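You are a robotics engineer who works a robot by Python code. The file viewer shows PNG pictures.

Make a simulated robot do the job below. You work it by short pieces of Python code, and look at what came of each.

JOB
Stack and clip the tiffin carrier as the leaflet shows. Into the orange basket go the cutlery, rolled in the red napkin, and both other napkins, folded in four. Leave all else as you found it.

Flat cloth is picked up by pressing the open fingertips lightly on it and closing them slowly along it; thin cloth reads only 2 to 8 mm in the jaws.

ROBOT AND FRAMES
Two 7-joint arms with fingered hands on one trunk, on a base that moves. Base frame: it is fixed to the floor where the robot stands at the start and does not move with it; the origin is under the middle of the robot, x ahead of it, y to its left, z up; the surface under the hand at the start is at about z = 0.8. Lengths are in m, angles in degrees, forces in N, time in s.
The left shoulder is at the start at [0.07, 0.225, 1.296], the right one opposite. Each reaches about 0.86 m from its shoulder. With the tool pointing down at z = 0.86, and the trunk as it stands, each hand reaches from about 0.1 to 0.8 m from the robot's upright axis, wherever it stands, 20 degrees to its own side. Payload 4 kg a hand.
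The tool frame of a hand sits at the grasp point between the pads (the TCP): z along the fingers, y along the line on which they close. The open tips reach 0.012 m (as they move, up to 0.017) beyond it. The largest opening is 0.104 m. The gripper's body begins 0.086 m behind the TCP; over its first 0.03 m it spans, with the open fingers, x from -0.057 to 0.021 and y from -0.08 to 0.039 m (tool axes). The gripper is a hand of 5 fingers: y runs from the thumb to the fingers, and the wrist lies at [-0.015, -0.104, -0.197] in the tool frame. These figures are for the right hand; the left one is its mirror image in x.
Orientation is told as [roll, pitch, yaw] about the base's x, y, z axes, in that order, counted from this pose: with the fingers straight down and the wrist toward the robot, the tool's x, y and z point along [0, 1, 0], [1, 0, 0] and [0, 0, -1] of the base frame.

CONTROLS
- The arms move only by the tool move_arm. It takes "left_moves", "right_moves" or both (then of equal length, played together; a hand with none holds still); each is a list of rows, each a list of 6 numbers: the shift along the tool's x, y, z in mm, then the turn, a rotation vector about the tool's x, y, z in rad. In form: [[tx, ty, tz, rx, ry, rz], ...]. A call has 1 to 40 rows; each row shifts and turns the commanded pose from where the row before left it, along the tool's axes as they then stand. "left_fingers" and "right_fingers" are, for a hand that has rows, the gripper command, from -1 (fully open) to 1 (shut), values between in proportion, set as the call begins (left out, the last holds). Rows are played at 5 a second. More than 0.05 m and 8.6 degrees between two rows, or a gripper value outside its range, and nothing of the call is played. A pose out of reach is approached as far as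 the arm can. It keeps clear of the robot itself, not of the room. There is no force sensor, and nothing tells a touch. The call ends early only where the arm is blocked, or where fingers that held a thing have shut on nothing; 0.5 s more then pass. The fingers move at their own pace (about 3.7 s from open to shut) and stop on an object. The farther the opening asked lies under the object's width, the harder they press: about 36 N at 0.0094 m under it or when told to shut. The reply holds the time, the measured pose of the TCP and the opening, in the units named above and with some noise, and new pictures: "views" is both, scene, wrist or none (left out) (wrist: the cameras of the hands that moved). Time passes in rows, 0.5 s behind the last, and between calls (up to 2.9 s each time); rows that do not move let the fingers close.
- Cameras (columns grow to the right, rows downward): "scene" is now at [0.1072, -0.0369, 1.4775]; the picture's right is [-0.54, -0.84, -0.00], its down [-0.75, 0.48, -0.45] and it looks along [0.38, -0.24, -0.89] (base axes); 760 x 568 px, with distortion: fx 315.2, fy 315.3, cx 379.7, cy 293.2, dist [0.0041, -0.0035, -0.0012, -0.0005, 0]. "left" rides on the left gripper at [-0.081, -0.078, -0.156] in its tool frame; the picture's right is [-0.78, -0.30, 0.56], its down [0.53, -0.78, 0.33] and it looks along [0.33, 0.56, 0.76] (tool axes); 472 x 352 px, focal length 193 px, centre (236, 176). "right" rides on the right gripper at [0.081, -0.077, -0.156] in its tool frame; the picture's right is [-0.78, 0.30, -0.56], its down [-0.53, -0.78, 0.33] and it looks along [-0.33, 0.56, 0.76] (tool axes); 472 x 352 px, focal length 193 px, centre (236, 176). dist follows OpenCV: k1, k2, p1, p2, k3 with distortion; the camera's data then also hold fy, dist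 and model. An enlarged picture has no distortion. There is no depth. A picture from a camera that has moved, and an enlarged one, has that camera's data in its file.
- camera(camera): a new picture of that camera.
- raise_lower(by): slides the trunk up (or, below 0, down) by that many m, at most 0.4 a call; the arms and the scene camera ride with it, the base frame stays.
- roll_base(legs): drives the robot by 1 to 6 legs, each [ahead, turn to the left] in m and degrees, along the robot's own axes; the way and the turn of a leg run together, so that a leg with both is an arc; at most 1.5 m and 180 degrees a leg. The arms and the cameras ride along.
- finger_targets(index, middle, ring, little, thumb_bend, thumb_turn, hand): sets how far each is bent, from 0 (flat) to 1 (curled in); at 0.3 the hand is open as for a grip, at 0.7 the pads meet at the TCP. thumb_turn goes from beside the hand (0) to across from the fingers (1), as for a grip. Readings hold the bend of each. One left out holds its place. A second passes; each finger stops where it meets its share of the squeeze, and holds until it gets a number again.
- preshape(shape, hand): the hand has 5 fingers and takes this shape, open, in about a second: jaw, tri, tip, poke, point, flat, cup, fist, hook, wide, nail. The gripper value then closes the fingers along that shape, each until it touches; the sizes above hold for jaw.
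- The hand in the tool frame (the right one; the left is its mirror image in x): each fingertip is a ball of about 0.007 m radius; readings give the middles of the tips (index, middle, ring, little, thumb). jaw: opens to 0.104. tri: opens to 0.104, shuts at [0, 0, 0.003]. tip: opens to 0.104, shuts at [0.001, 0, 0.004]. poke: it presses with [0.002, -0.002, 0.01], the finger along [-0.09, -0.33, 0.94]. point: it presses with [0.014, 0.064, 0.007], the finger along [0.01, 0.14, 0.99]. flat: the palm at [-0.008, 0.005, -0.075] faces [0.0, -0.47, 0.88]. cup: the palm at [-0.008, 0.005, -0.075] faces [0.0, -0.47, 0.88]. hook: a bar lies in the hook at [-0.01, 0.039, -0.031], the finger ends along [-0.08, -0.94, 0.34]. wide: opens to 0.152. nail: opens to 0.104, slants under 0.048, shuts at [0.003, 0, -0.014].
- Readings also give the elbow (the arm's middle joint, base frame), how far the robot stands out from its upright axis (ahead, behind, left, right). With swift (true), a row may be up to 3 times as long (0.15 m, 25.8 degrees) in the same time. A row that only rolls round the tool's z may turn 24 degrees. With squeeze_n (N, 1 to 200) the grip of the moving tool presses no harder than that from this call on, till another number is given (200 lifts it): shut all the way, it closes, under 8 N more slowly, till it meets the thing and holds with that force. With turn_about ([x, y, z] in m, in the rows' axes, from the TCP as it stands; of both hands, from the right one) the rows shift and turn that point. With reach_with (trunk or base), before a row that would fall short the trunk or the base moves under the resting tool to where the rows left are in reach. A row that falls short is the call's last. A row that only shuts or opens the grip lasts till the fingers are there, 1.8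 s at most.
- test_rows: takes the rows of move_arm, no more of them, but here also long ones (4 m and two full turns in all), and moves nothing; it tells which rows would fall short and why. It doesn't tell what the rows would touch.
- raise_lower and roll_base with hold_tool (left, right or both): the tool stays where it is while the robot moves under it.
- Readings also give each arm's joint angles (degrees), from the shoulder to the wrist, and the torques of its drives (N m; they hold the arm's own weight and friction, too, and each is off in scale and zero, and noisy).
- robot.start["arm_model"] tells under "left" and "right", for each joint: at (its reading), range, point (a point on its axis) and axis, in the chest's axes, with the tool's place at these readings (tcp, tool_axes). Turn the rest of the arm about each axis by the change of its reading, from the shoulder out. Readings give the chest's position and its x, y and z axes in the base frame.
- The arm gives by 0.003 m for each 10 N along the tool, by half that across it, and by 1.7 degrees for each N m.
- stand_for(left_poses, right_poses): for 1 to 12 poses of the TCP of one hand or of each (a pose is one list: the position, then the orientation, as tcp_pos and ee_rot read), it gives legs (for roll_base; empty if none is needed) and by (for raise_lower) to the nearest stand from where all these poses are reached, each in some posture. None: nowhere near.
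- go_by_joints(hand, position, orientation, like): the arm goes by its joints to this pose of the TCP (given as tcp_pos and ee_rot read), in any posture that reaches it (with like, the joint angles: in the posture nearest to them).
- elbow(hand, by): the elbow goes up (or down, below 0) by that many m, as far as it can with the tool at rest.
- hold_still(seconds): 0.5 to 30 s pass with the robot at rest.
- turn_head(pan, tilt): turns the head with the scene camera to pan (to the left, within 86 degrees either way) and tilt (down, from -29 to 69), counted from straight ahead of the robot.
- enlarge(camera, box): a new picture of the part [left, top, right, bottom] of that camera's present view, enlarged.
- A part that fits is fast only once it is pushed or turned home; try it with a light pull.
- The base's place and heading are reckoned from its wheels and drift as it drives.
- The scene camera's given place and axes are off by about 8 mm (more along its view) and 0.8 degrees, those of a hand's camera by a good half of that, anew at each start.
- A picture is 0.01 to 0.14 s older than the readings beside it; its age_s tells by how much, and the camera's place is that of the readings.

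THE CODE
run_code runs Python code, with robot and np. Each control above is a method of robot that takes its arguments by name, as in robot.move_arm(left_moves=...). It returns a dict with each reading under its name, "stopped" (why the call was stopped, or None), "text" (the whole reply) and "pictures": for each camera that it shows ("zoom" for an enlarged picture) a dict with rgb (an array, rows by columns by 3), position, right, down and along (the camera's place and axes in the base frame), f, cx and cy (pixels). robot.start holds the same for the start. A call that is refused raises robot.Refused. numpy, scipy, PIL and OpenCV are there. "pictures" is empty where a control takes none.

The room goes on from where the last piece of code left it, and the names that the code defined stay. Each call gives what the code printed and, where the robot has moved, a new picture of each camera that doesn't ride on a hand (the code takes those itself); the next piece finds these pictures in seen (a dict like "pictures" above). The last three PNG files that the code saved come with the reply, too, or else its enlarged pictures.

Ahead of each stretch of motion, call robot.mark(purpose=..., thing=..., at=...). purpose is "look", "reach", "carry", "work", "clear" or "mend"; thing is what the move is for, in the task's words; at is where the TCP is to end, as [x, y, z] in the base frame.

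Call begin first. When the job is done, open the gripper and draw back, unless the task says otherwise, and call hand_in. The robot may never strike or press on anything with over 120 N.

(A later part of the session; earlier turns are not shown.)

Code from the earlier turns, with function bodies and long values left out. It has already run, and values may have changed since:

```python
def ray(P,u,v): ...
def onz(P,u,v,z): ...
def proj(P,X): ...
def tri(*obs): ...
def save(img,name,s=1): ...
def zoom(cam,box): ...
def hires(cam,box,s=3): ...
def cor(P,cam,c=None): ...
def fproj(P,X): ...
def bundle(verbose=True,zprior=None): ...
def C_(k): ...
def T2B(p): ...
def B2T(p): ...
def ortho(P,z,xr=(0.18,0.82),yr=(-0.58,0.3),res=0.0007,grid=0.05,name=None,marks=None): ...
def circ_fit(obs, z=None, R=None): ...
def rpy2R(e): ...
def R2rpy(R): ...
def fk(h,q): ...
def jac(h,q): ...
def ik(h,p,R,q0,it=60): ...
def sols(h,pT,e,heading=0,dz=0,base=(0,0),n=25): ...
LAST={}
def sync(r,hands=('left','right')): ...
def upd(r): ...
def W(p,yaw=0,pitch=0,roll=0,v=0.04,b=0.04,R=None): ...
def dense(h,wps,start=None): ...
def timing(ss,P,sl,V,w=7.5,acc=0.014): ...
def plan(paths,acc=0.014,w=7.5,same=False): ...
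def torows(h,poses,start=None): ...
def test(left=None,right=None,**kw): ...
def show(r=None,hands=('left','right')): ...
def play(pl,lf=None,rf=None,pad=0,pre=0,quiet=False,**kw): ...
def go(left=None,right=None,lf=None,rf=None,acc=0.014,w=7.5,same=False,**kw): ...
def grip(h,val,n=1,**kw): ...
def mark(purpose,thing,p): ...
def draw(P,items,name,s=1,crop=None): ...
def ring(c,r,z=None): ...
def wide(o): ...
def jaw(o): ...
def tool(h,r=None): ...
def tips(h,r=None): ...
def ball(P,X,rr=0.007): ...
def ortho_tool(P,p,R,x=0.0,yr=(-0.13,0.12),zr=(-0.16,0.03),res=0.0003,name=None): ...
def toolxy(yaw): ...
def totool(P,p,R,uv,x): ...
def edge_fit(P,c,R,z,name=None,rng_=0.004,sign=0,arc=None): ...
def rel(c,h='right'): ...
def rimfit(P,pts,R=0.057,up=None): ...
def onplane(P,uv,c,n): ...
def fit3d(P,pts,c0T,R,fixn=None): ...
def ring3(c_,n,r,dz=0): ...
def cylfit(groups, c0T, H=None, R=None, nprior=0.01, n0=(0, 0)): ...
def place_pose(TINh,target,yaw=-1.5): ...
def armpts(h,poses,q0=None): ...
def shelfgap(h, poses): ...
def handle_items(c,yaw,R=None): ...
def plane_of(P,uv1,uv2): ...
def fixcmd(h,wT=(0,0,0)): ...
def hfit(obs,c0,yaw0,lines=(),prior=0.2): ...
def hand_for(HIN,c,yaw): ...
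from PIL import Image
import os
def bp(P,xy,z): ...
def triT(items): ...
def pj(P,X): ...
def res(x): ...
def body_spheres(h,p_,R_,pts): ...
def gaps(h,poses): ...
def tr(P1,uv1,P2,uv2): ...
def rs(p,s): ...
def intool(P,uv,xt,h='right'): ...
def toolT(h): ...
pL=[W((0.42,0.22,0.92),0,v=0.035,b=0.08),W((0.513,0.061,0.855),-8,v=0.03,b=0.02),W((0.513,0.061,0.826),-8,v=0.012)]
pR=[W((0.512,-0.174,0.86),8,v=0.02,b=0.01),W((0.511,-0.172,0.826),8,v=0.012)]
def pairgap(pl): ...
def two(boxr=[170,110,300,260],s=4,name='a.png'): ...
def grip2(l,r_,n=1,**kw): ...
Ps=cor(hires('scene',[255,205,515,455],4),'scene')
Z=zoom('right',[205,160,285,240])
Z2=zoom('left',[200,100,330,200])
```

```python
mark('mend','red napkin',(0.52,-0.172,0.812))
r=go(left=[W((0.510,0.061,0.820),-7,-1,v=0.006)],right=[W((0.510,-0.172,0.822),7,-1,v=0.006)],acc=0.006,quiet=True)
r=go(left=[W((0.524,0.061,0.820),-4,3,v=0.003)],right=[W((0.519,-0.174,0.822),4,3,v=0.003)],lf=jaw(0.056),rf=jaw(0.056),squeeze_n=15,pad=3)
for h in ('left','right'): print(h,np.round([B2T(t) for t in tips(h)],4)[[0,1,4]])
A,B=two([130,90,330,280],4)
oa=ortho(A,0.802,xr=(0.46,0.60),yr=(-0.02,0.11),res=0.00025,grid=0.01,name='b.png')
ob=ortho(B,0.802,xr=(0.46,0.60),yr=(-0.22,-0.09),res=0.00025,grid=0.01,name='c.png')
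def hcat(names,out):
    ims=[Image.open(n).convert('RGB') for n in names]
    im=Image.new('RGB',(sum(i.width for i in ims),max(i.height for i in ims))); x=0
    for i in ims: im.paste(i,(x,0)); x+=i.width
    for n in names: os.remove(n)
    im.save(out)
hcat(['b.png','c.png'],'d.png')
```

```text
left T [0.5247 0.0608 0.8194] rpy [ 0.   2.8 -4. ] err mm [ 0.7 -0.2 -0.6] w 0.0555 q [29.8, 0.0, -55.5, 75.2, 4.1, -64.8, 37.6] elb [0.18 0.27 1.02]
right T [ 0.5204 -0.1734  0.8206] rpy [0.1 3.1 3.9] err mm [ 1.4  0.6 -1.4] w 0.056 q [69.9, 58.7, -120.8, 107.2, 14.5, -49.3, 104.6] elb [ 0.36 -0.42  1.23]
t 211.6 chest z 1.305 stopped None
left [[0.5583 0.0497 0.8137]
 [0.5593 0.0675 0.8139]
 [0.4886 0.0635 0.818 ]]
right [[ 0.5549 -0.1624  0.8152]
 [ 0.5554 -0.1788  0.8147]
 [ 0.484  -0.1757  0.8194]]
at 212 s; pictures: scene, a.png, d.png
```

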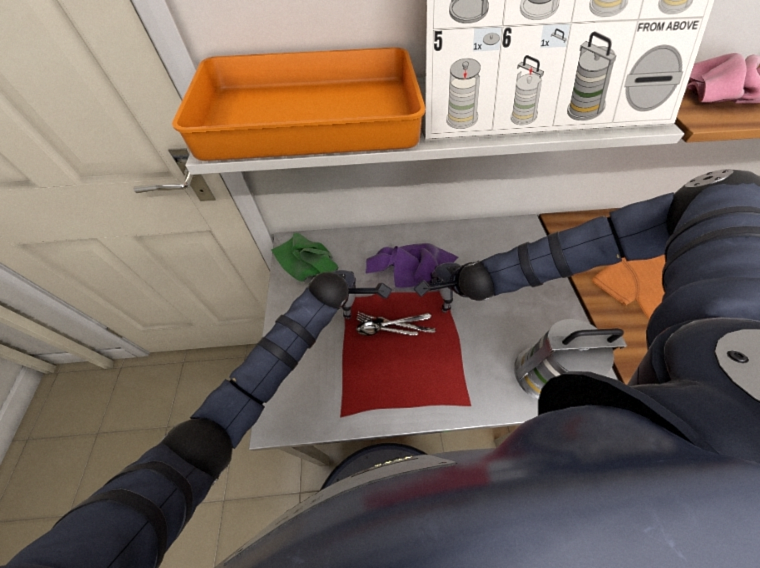

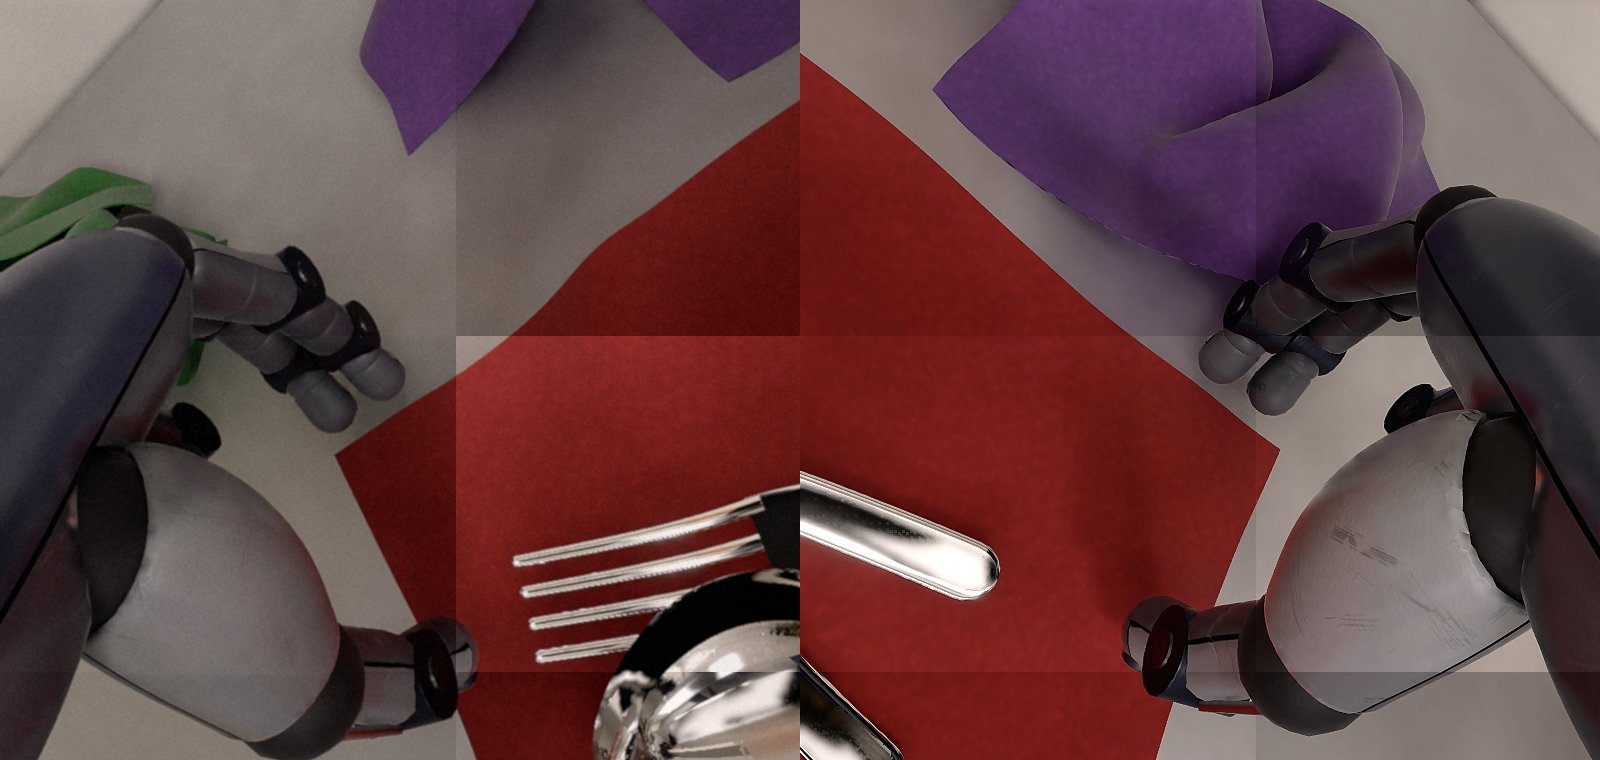

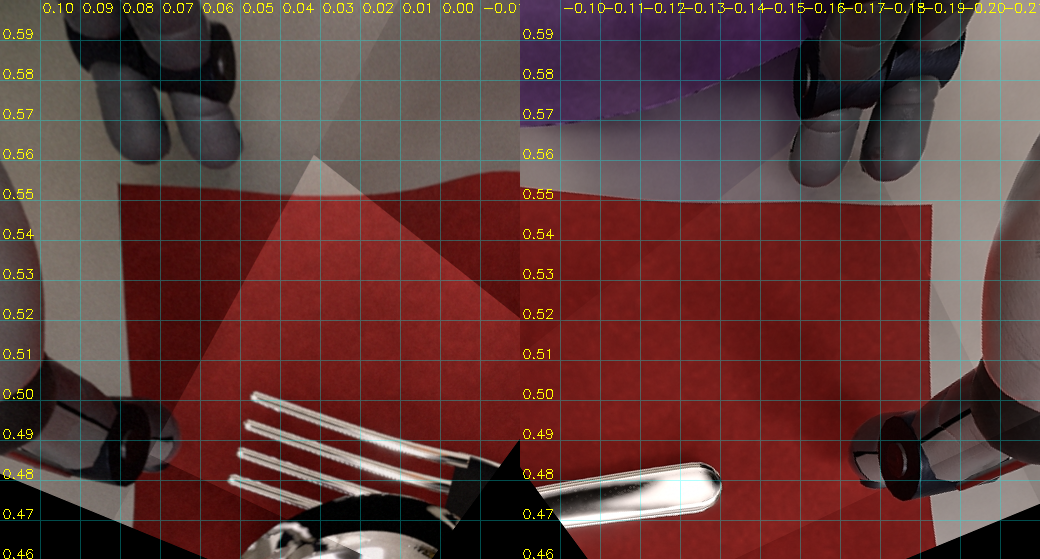

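```python
mark('reach','red napkin',(0.522,-0.172,0.811))
r=go(left=[W((0.527,0.061,0.8107),-4,2.6,v=0.004)],right=[W((0.5215,-0.174,0.8112),4,2.6,v=0.004)],acc=0.004)
for h in ('left','right'): print(h,np.round([B2T(t) for t in tips(h)],4)[[0,1,4]])
r=go(left=[W((0.521,0.061,0.8107),-4,4,v=0.0012)],right=[W((0.5155,-0.174,0.8112),4,4,v=0.0012)],lf=jaw(0.030),rf=jaw(0.030))
for h in ('left','right'): print(h,np.round([B2T(t) for t in tips(h)],4)[[0,1,4]])
A,B=two([130,90,330,280],4)
```

```text
left T [0.5271 0.0601 0.8131] rpy [-0.1  2.2 -4.1] err mm [ 0.1 -0.9  2.4] w 0.0545 q [29.7, -0.4, -55.5, 73.3, 3.6, -62.7, 37.8] elb [0.18 0.26 1.02]
right T [ 0.5224 -0.1737  0.8127] rpy [0.1 2.1 3.9] err mm [0.9 0.3 1.5] w 0.055 q [68.1, 57.9, -120.1, 105.5, 12.1, -48.9, 106.1] elb [ 0.37 -0.41  1.23]
t 212.9 chest z 1.3051 stopped None
left [[0.5601 0.0495 0.8071]
 [0.5618 0.0669 0.8075]
 [0.491  0.0629 0.8113]]
right [[ 0.5544 -0.1628  0.8081]
 [ 0.5567 -0.1802  0.8075]
 [ 0.4859 -0.176   0.8108]]
STOPPED stopped in row 5 (right hand): the held thing left the tool; the commanded pose is now the measured one
left T [0.5207 0.06   0.8136] rpy [-0.4  3.1 -4.2] err mm [0. 0. 0.] w 0.0312 q [29.3, 0.0, -55.4, 74.7, 4.3, -64.0, 37.4] elb [0.18 0.27 1.02]
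right T [ 0.5156 -0.1735  0.8136] rpy [-0.2  3.8  3.8] err mm [0. 0. 0.] w 0.0312 q [68.8, 58.0, -120.4, 106.4, 14.7, -49.3, 104.4] elb [ 0.37 -0.41  1.23]
t 215.1 chest z 1.3049 stopped stopped in row 5 (right hand): the held thing left the tool; the commanded pose is now the measured one
left [[0.5439 0.0494 0.8082]
 [0.5426 0.0672 0.8083]
 [0.4985 0.0618 0.8117]]
right [[ 0.5385 -0.1635  0.8084]
 [ 0.5397 -0.18    0.8073]
 [ 0.4911 -0.1756  0.8117]]
at 215 s; pictures: scene, a.png
```

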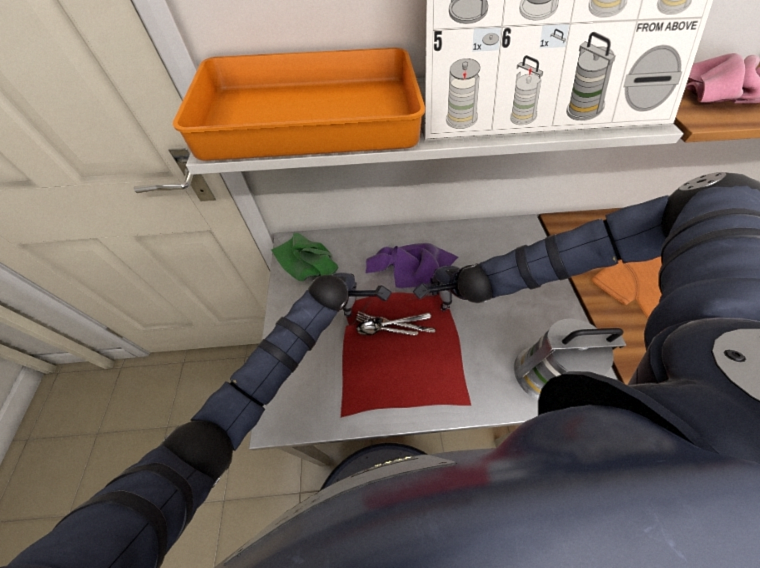

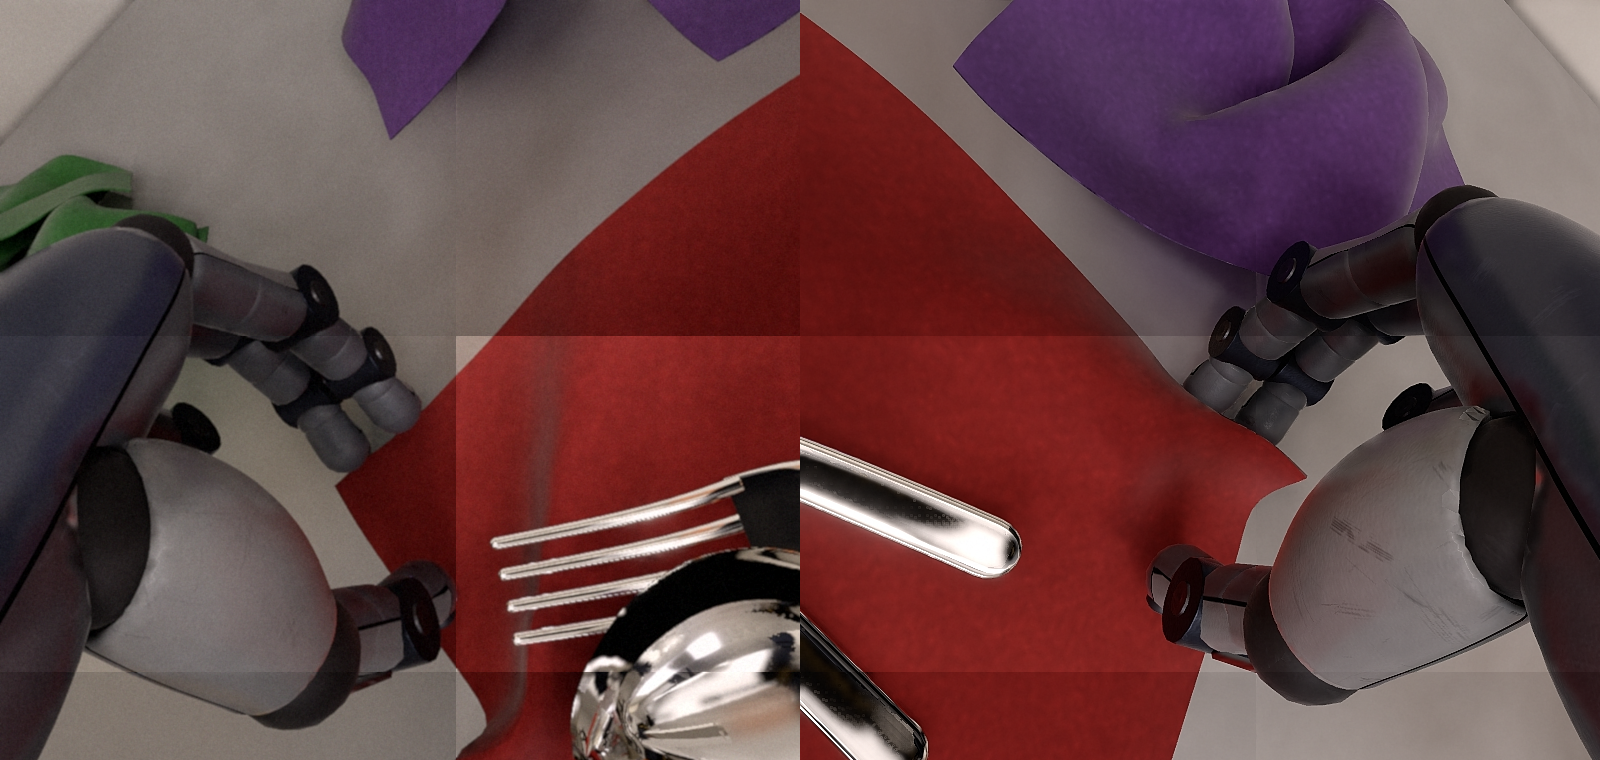

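```python
Zl=cor(zoom('left',[200,165,310,300]),'left'); Zr=cor(zoom('right',[190,160,280,260]),'right')
save(Zl['rgb'],'a.png',2); save(Zr['rgb'],'b.png',2)
Ps=cor(hires('scene',[330,275,480,360],6),'scene'); save(Ps['rgb'],'c.png',1.5)
```

```text
at 215 s; pictures: a.png, b.png, c.png
```

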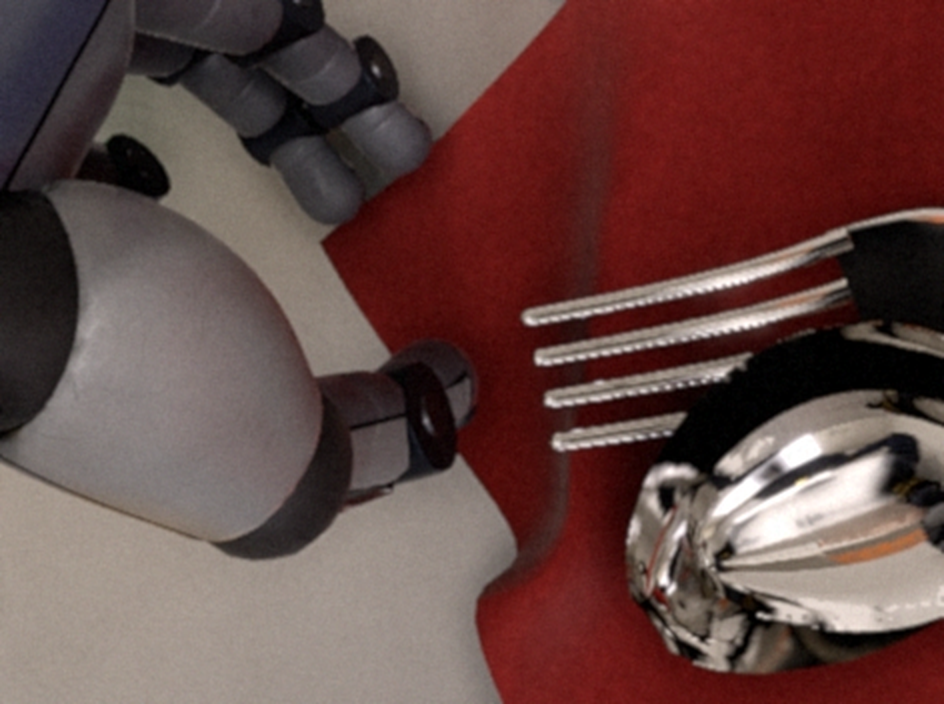

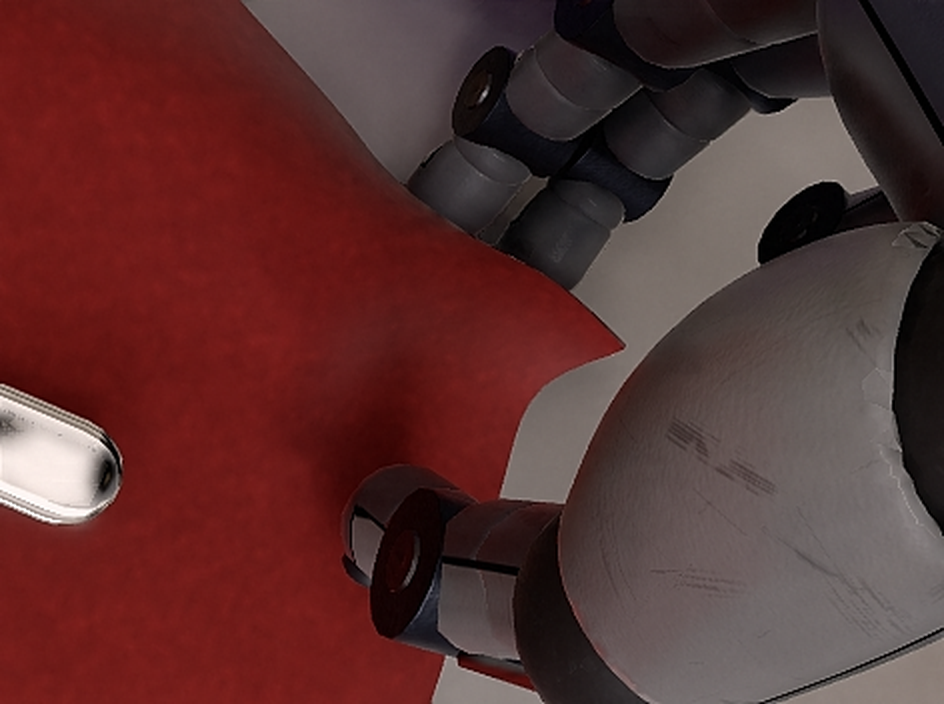

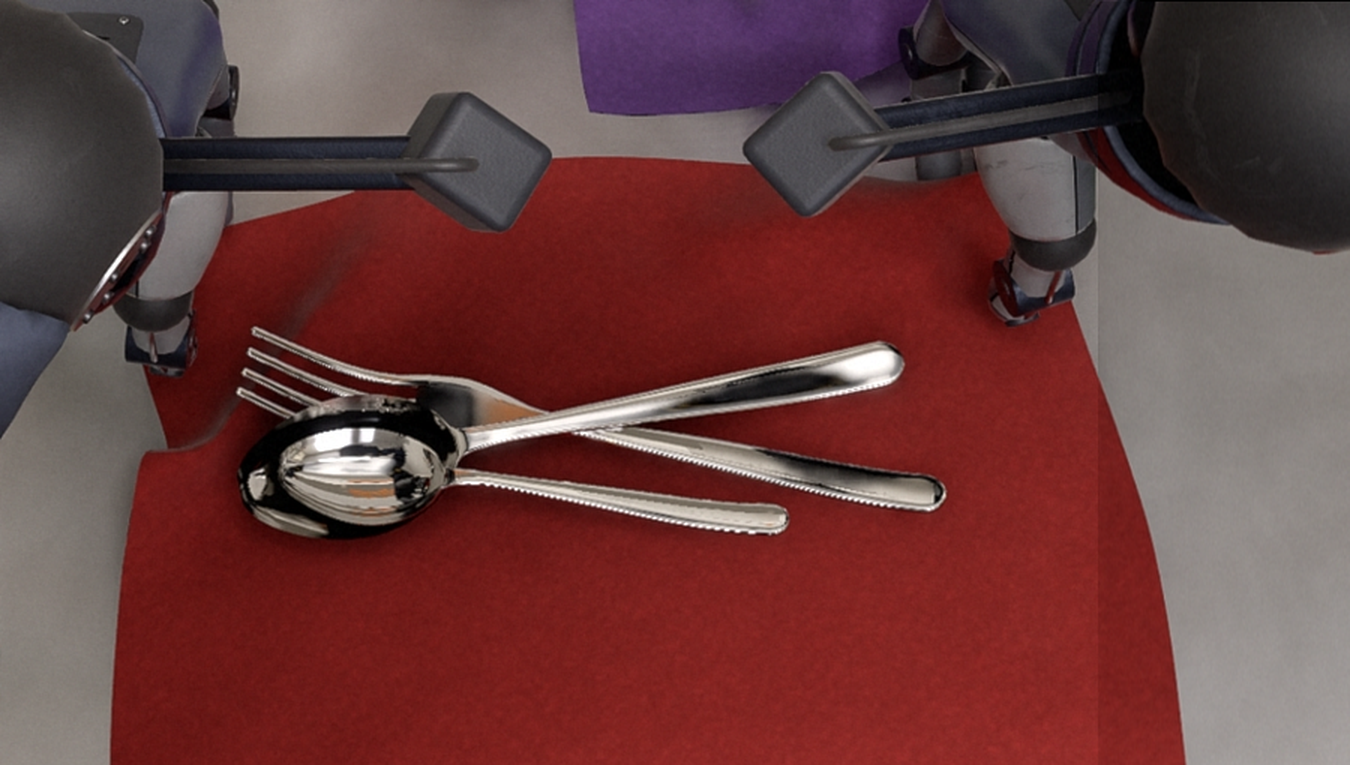

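```python
r=go(left=[W((0.5142,0.060,0.8136),-4,3,v=0.003)],lf=jaw(0.045),pad=1,quiet=True)
r=go(left=[W((0.5142,0.060,0.8105),-4,1.2,v=0.002)],right=[W((0.5153,-0.1738,0.812),4,1.5,v=0.002)])
for h in ('left','right'): print(h,np.round([B2T(t) for t in tips(h)],4)[[0,1,4]])
r=go(left=[W((0.502,0.060,0.8105),-4,1.5,v=0.002)],right=[W((0.507,-0.1738,0.812),4,1.8,v=0.0014)],lf=1,rf=1,squeeze_n=15,pad=3)
for h in ('left','right'): print(h,np.round([B2T(t) for t in tips(h)],4)[[0,1,4]], LAST[h+'_fingertips'])
A,B=two([130,90,330,280],4)
```

```text
left T [0.5155 0.0599 0.8122] rpy [ 0.2  1.2 -4.1] err mm [ 1.3 -0.1  1.7] w 0.0455 q [27.6, 1.0, -56.0, 76.9, 1.5, -63.2, 38.9] elb [0.17 0.27 1.02]
right T [ 0.5169 -0.1732  0.8123] rpy [0.2 1.5 3.8] err mm [1.6 0.6 0.3] w 0.0305 q [66.9, 58.4, -119.5, 106.7, 10.1, -50.0, 107.2] elb [ 0.36 -0.42  1.22]
t 217.5 chest z 1.305 stopped None
left [[0.5441 0.0488 0.8077]
 [0.5446 0.0667 0.8076]
 [0.4843 0.0624 0.8101]]
right [[ 0.5383 -0.1629  0.8071]
 [ 0.5391 -0.1803  0.8072]
 [ 0.4925 -0.1753  0.8094]]
left T [0.503  0.06   0.8129] rpy [ 0.   1.8 -4.2] err mm [ 1.  -0.   2.4] w 0.0 q [26.3, 1.9, -56.1, 79.6, 1.3, -64.8, 39.0] elb [0.16 0.27 1.01]
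right T [ 0.5086 -0.1741  0.8125] rpy [0.1 1.7 3.8] err mm [ 1.6 -0.3  0.5] w 0.0 q [66.4, 58.9, -119.4, 108.0, 9.4, -51.0, 107.5] elb [ 0.36 -0.42  1.22]
t 220.0 chest z 1.305 stopped None
left [[0.5047 0.0508 0.809 ]
 [0.5055 0.0681 0.8081]
 [0.4918 0.0619 0.8091]] [[-0.009, 0.0025, 0.0038], [0.0083, 0.002, 0.0047], [0.0249, -0.0066, -0.0548], [0.0363, -0.0093, -0.0612], [0.0011, -0.0112, 0.0042]]
right [[ 0.5112 -0.1641  0.8086]
 [ 0.5118 -0.1812  0.8096]
 [ 0.4986 -0.1744  0.8085]] [[0.0098, 0.0034, 0.0038], [-0.0073, 0.0028, 0.0028], [-0.0251, -0.007, -0.0637], [-0.0367, -0.0071, -0.068], [0.0003, -0.0098, 0.0043]]
at 220 s; pictures: scene, a.png
```

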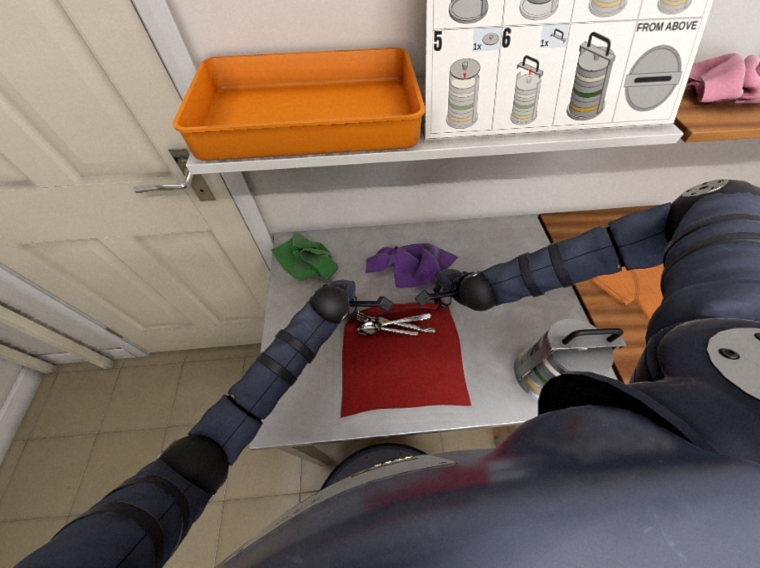

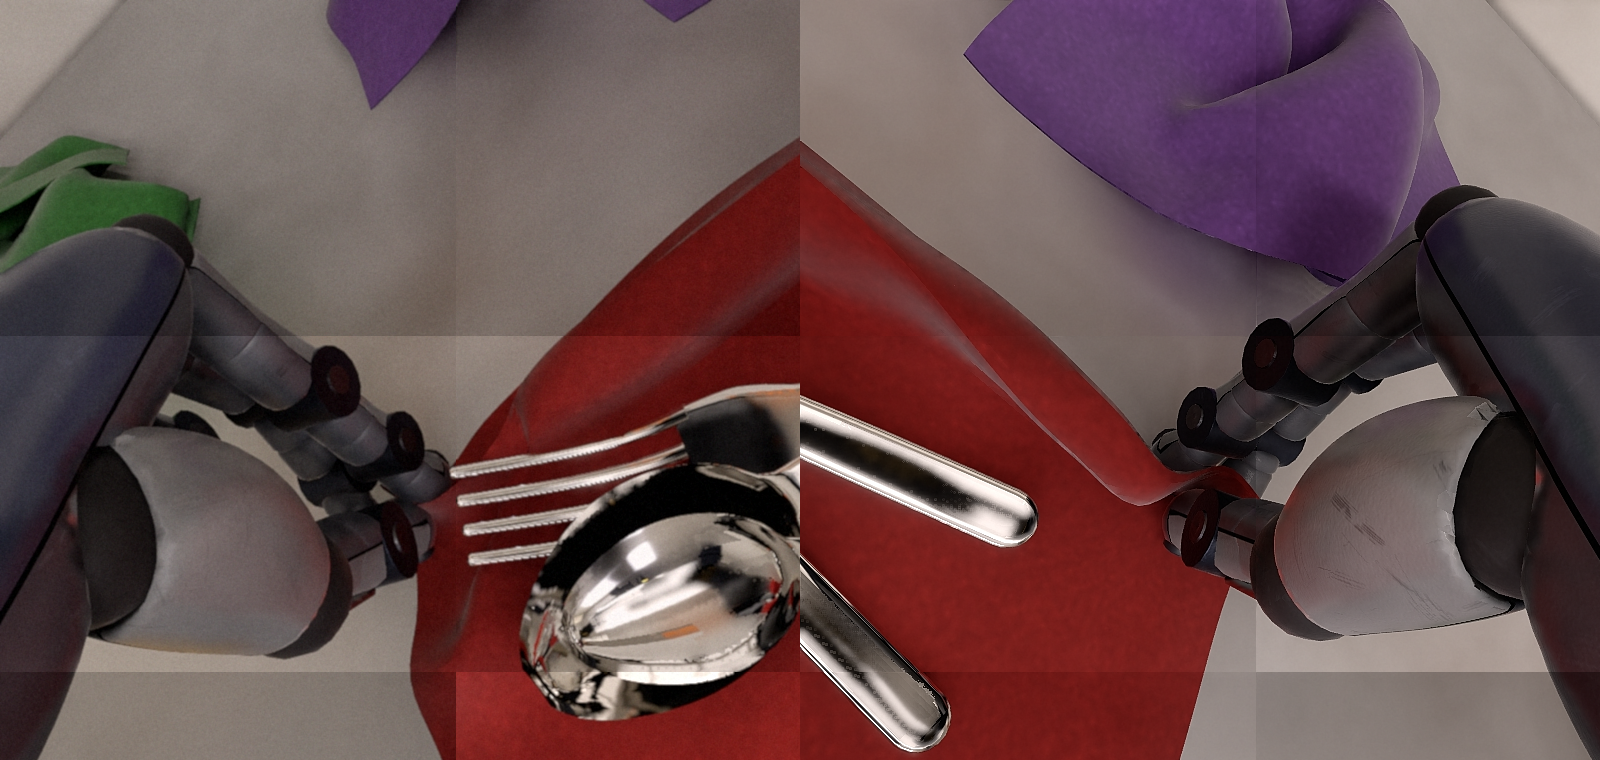

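```python
Zl=cor(zoom('left',[205,175,295,275]),'left')
save(Zl['rgb'],'a.png',2.2)
Ps=cor(hires('scene',[330,275,480,360],6),'scene'); save(Ps['rgb'],'c.png',1.5)
Zr=cor(zoom('right',[20,20,200,200]),'right'); save(Zr['rgb'],'b.png',2.2)
```

```text
at 220 s; pictures: a.png, c.png, b.png
```

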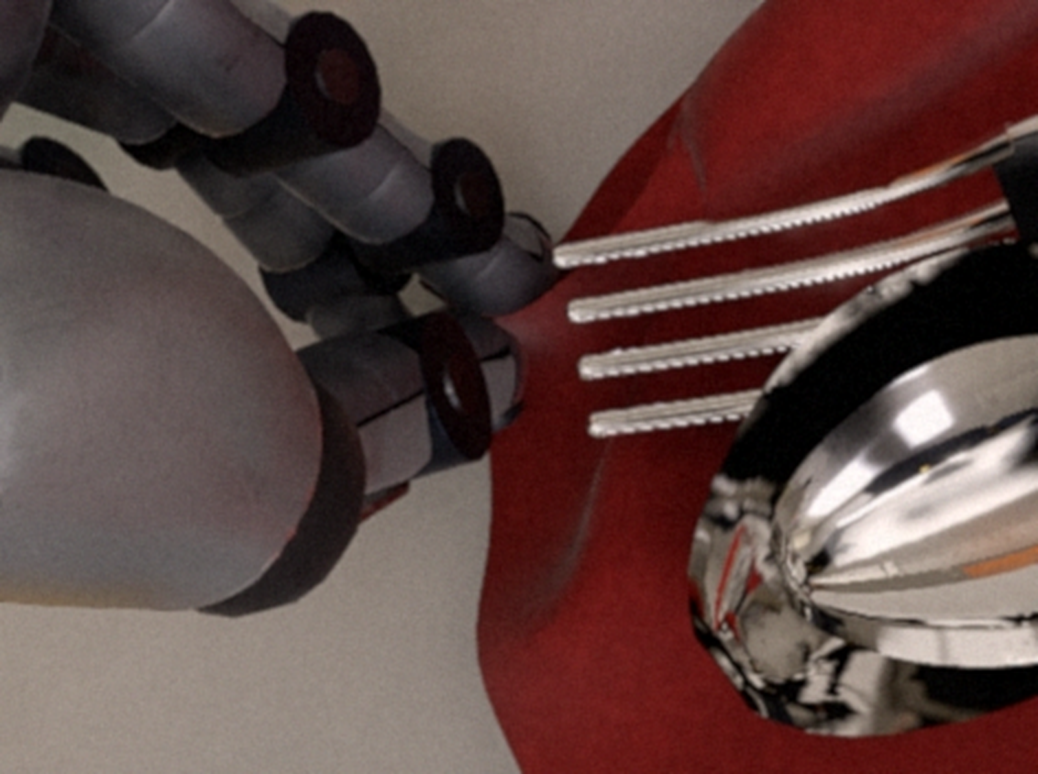

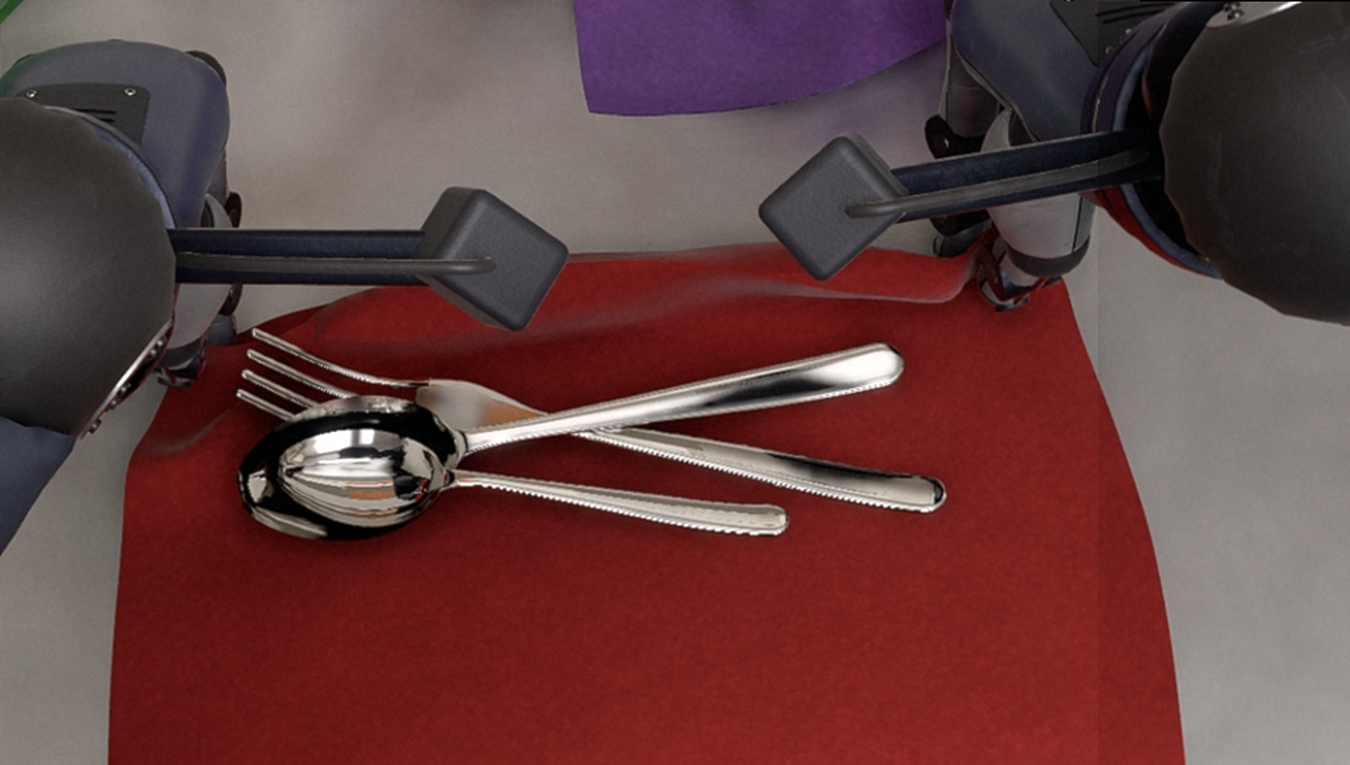

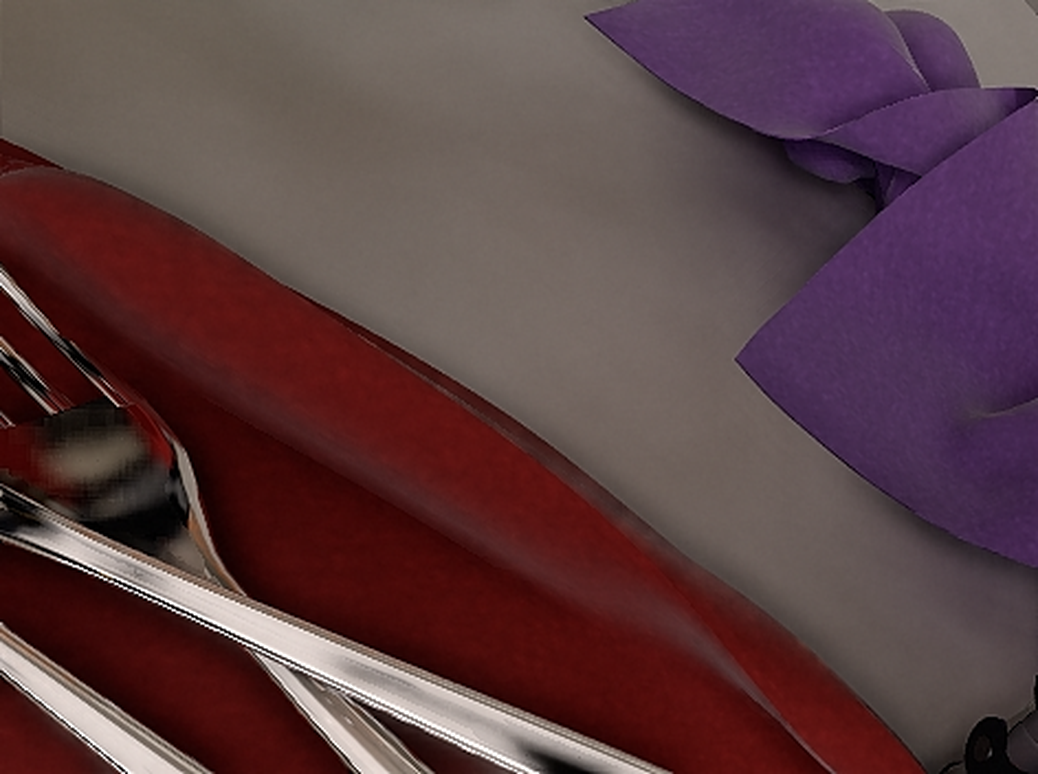

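```python
mark('work','red napkin',(0.44,-0.174,0.835))
r=go(left=[W((0.514,0.066,0.834),-4,1.5,v=0.006)],right=[W((0.505,-0.1738,0.832),4,1.8,v=0.006)],acc=0.005)
for h in ('left','right'): print(h, LAST[h+'_fingertips'])
A,B=two([100,90,330,280],3)
Ps=cor(hires('scene',[330,275,480,360],6),'scene'); save(Ps['rgb'],'c.png',1.5)
```

```text
left T [0.5146 0.0662 0.8329] rpy [ 0.   2.  -4.1] err mm [ 0.6  0.2 -1.1] w 0.0 q [28.2, 2.0, -54.8, 80.9, 3.5, -67.3, 37.3] elb [0.17 0.27 1.02]
right T [ 0.5059 -0.1744  0.8298] rpy [0.2 1.9 3.8] err mm [ 0.9 -0.6 -2.2] w 0.0 q [68.1, 61.1, -118.9, 111.5, 11.3, -52.4, 105.3] elb [ 0.35 -0.43  1.23]
t 222.0 chest z 1.305 stopped None
left [[-0.0103, 0.0016, 0.0037], [0.007, -0.0038, 0.0024], [0.0257, -0.0049, -0.0663], [0.0373, -0.0049, -0.0714], [-0.0013, -0.0063, 0.0027]]
right [[0.0098, 0.0034, 0.0038], [-0.0074, 0.0027, 0.0049], [-0.0258, -0.0033, -0.0657], [-0.037, -0.005, -0.0706], [0.0003, -0.0098, 0.0043]]
at 222 s; pictures: scene, a.png, c.png
```

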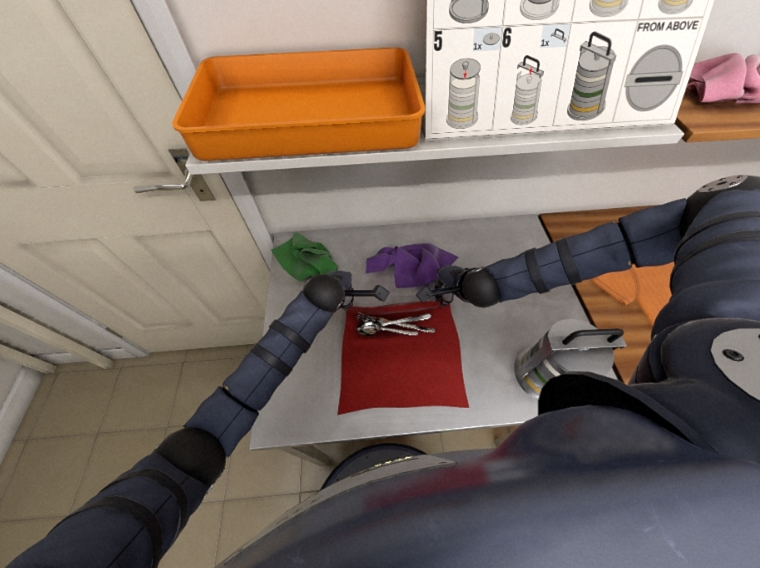

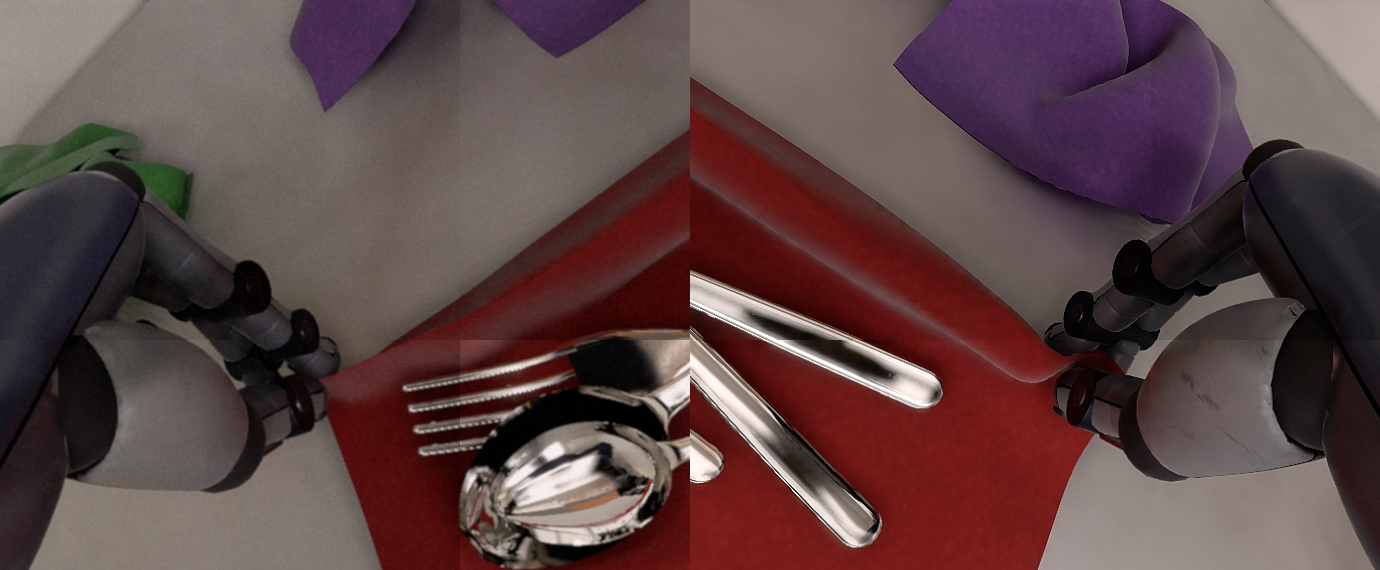

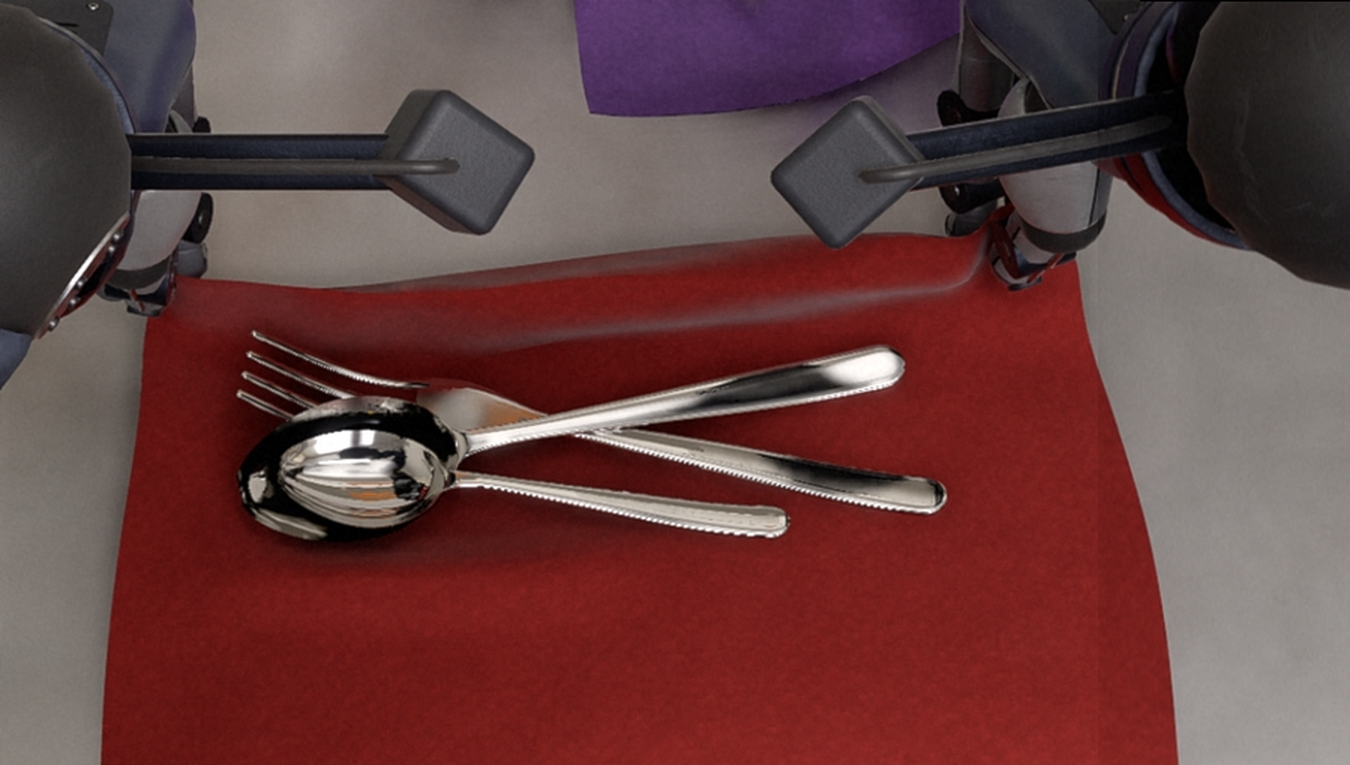

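```python
pL=[W((0.503,0.074,0.858),-4,0,v=0.008,b=0.015),W((0.465,0.074,0.864),-4,-4,v=0.009,b=0.015),W((0.435,0.072,0.850),-4,-8,v=0.008)]
pR=[W((0.494,-0.174,0.850),4,0,v=0.008,b=0.012),W((0.462,-0.174,0.856),4,-4,v=0.009,b=0.015),W((0.432,-0.173,0.846),4,-8,v=0.008)]
pl=plan({'left':pL,'right':pR},acc=0.005); print(pairgap(pl),gaps('right',pl['right']))
r=go(left=pL,right=pR,acc=0.005,squeeze_n=20)
for h in ('left','right'): print(h, LAST[h+'_fingertips'])
A,B=two([60,60,330,280],3)
Ps=cor(hires('scene',[330,275,480,370],6),'scene'); save(Ps['rgb'],'c.png',1.5)
```

```text
(np.float64(0.042), 'cam', 'cam', 0) {'carrier': (0.018, 'forearm'), 'shelf': (0.145, 'forearm'), 'wall': (0.252, 'knuckle'), 'table': (0.066, 'knuckle')}
left T [0.4359 0.0717 0.849 ] rpy [-0.2 -7.6 -4.1] err mm [ 0.9 -0.3 -1. ] w 0.0 q [15.6, 12.4, -58.8, 103.2, -10.4, -67.0, 45.5] elb [0.09 0.31 0.99]
right T [ 0.4335 -0.1732  0.8438] rpy [ 0.  -7.8  4.2] err mm [ 1.5 -0.2 -2.2] w 0.0 q [58.3, 64.2, -121.2, 125.0, -13.1, -69.1, 117.9] elb [ 0.33 -0.44  1.21]
t 225.7 chest z 1.3052 stopped None
left [[-0.009, 0.003, 0.0043], [0.0102, -0.0077, 0.0002], [0.0257, -0.0049, -0.0663], [0.0373, -0.0049, -0.0714], [-0.0009, -0.0013, 0.0019]]
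right [[0.0111, 0.0011, 0.004], [-0.0078, 0.0013, 0.0038], [-0.0258, -0.0033, -0.0657], [-0.037, -0.005, -0.0706], [0.0009, -0.0093, 0.0031]]
at 226 s; pictures: scene, a.png, c.png
```

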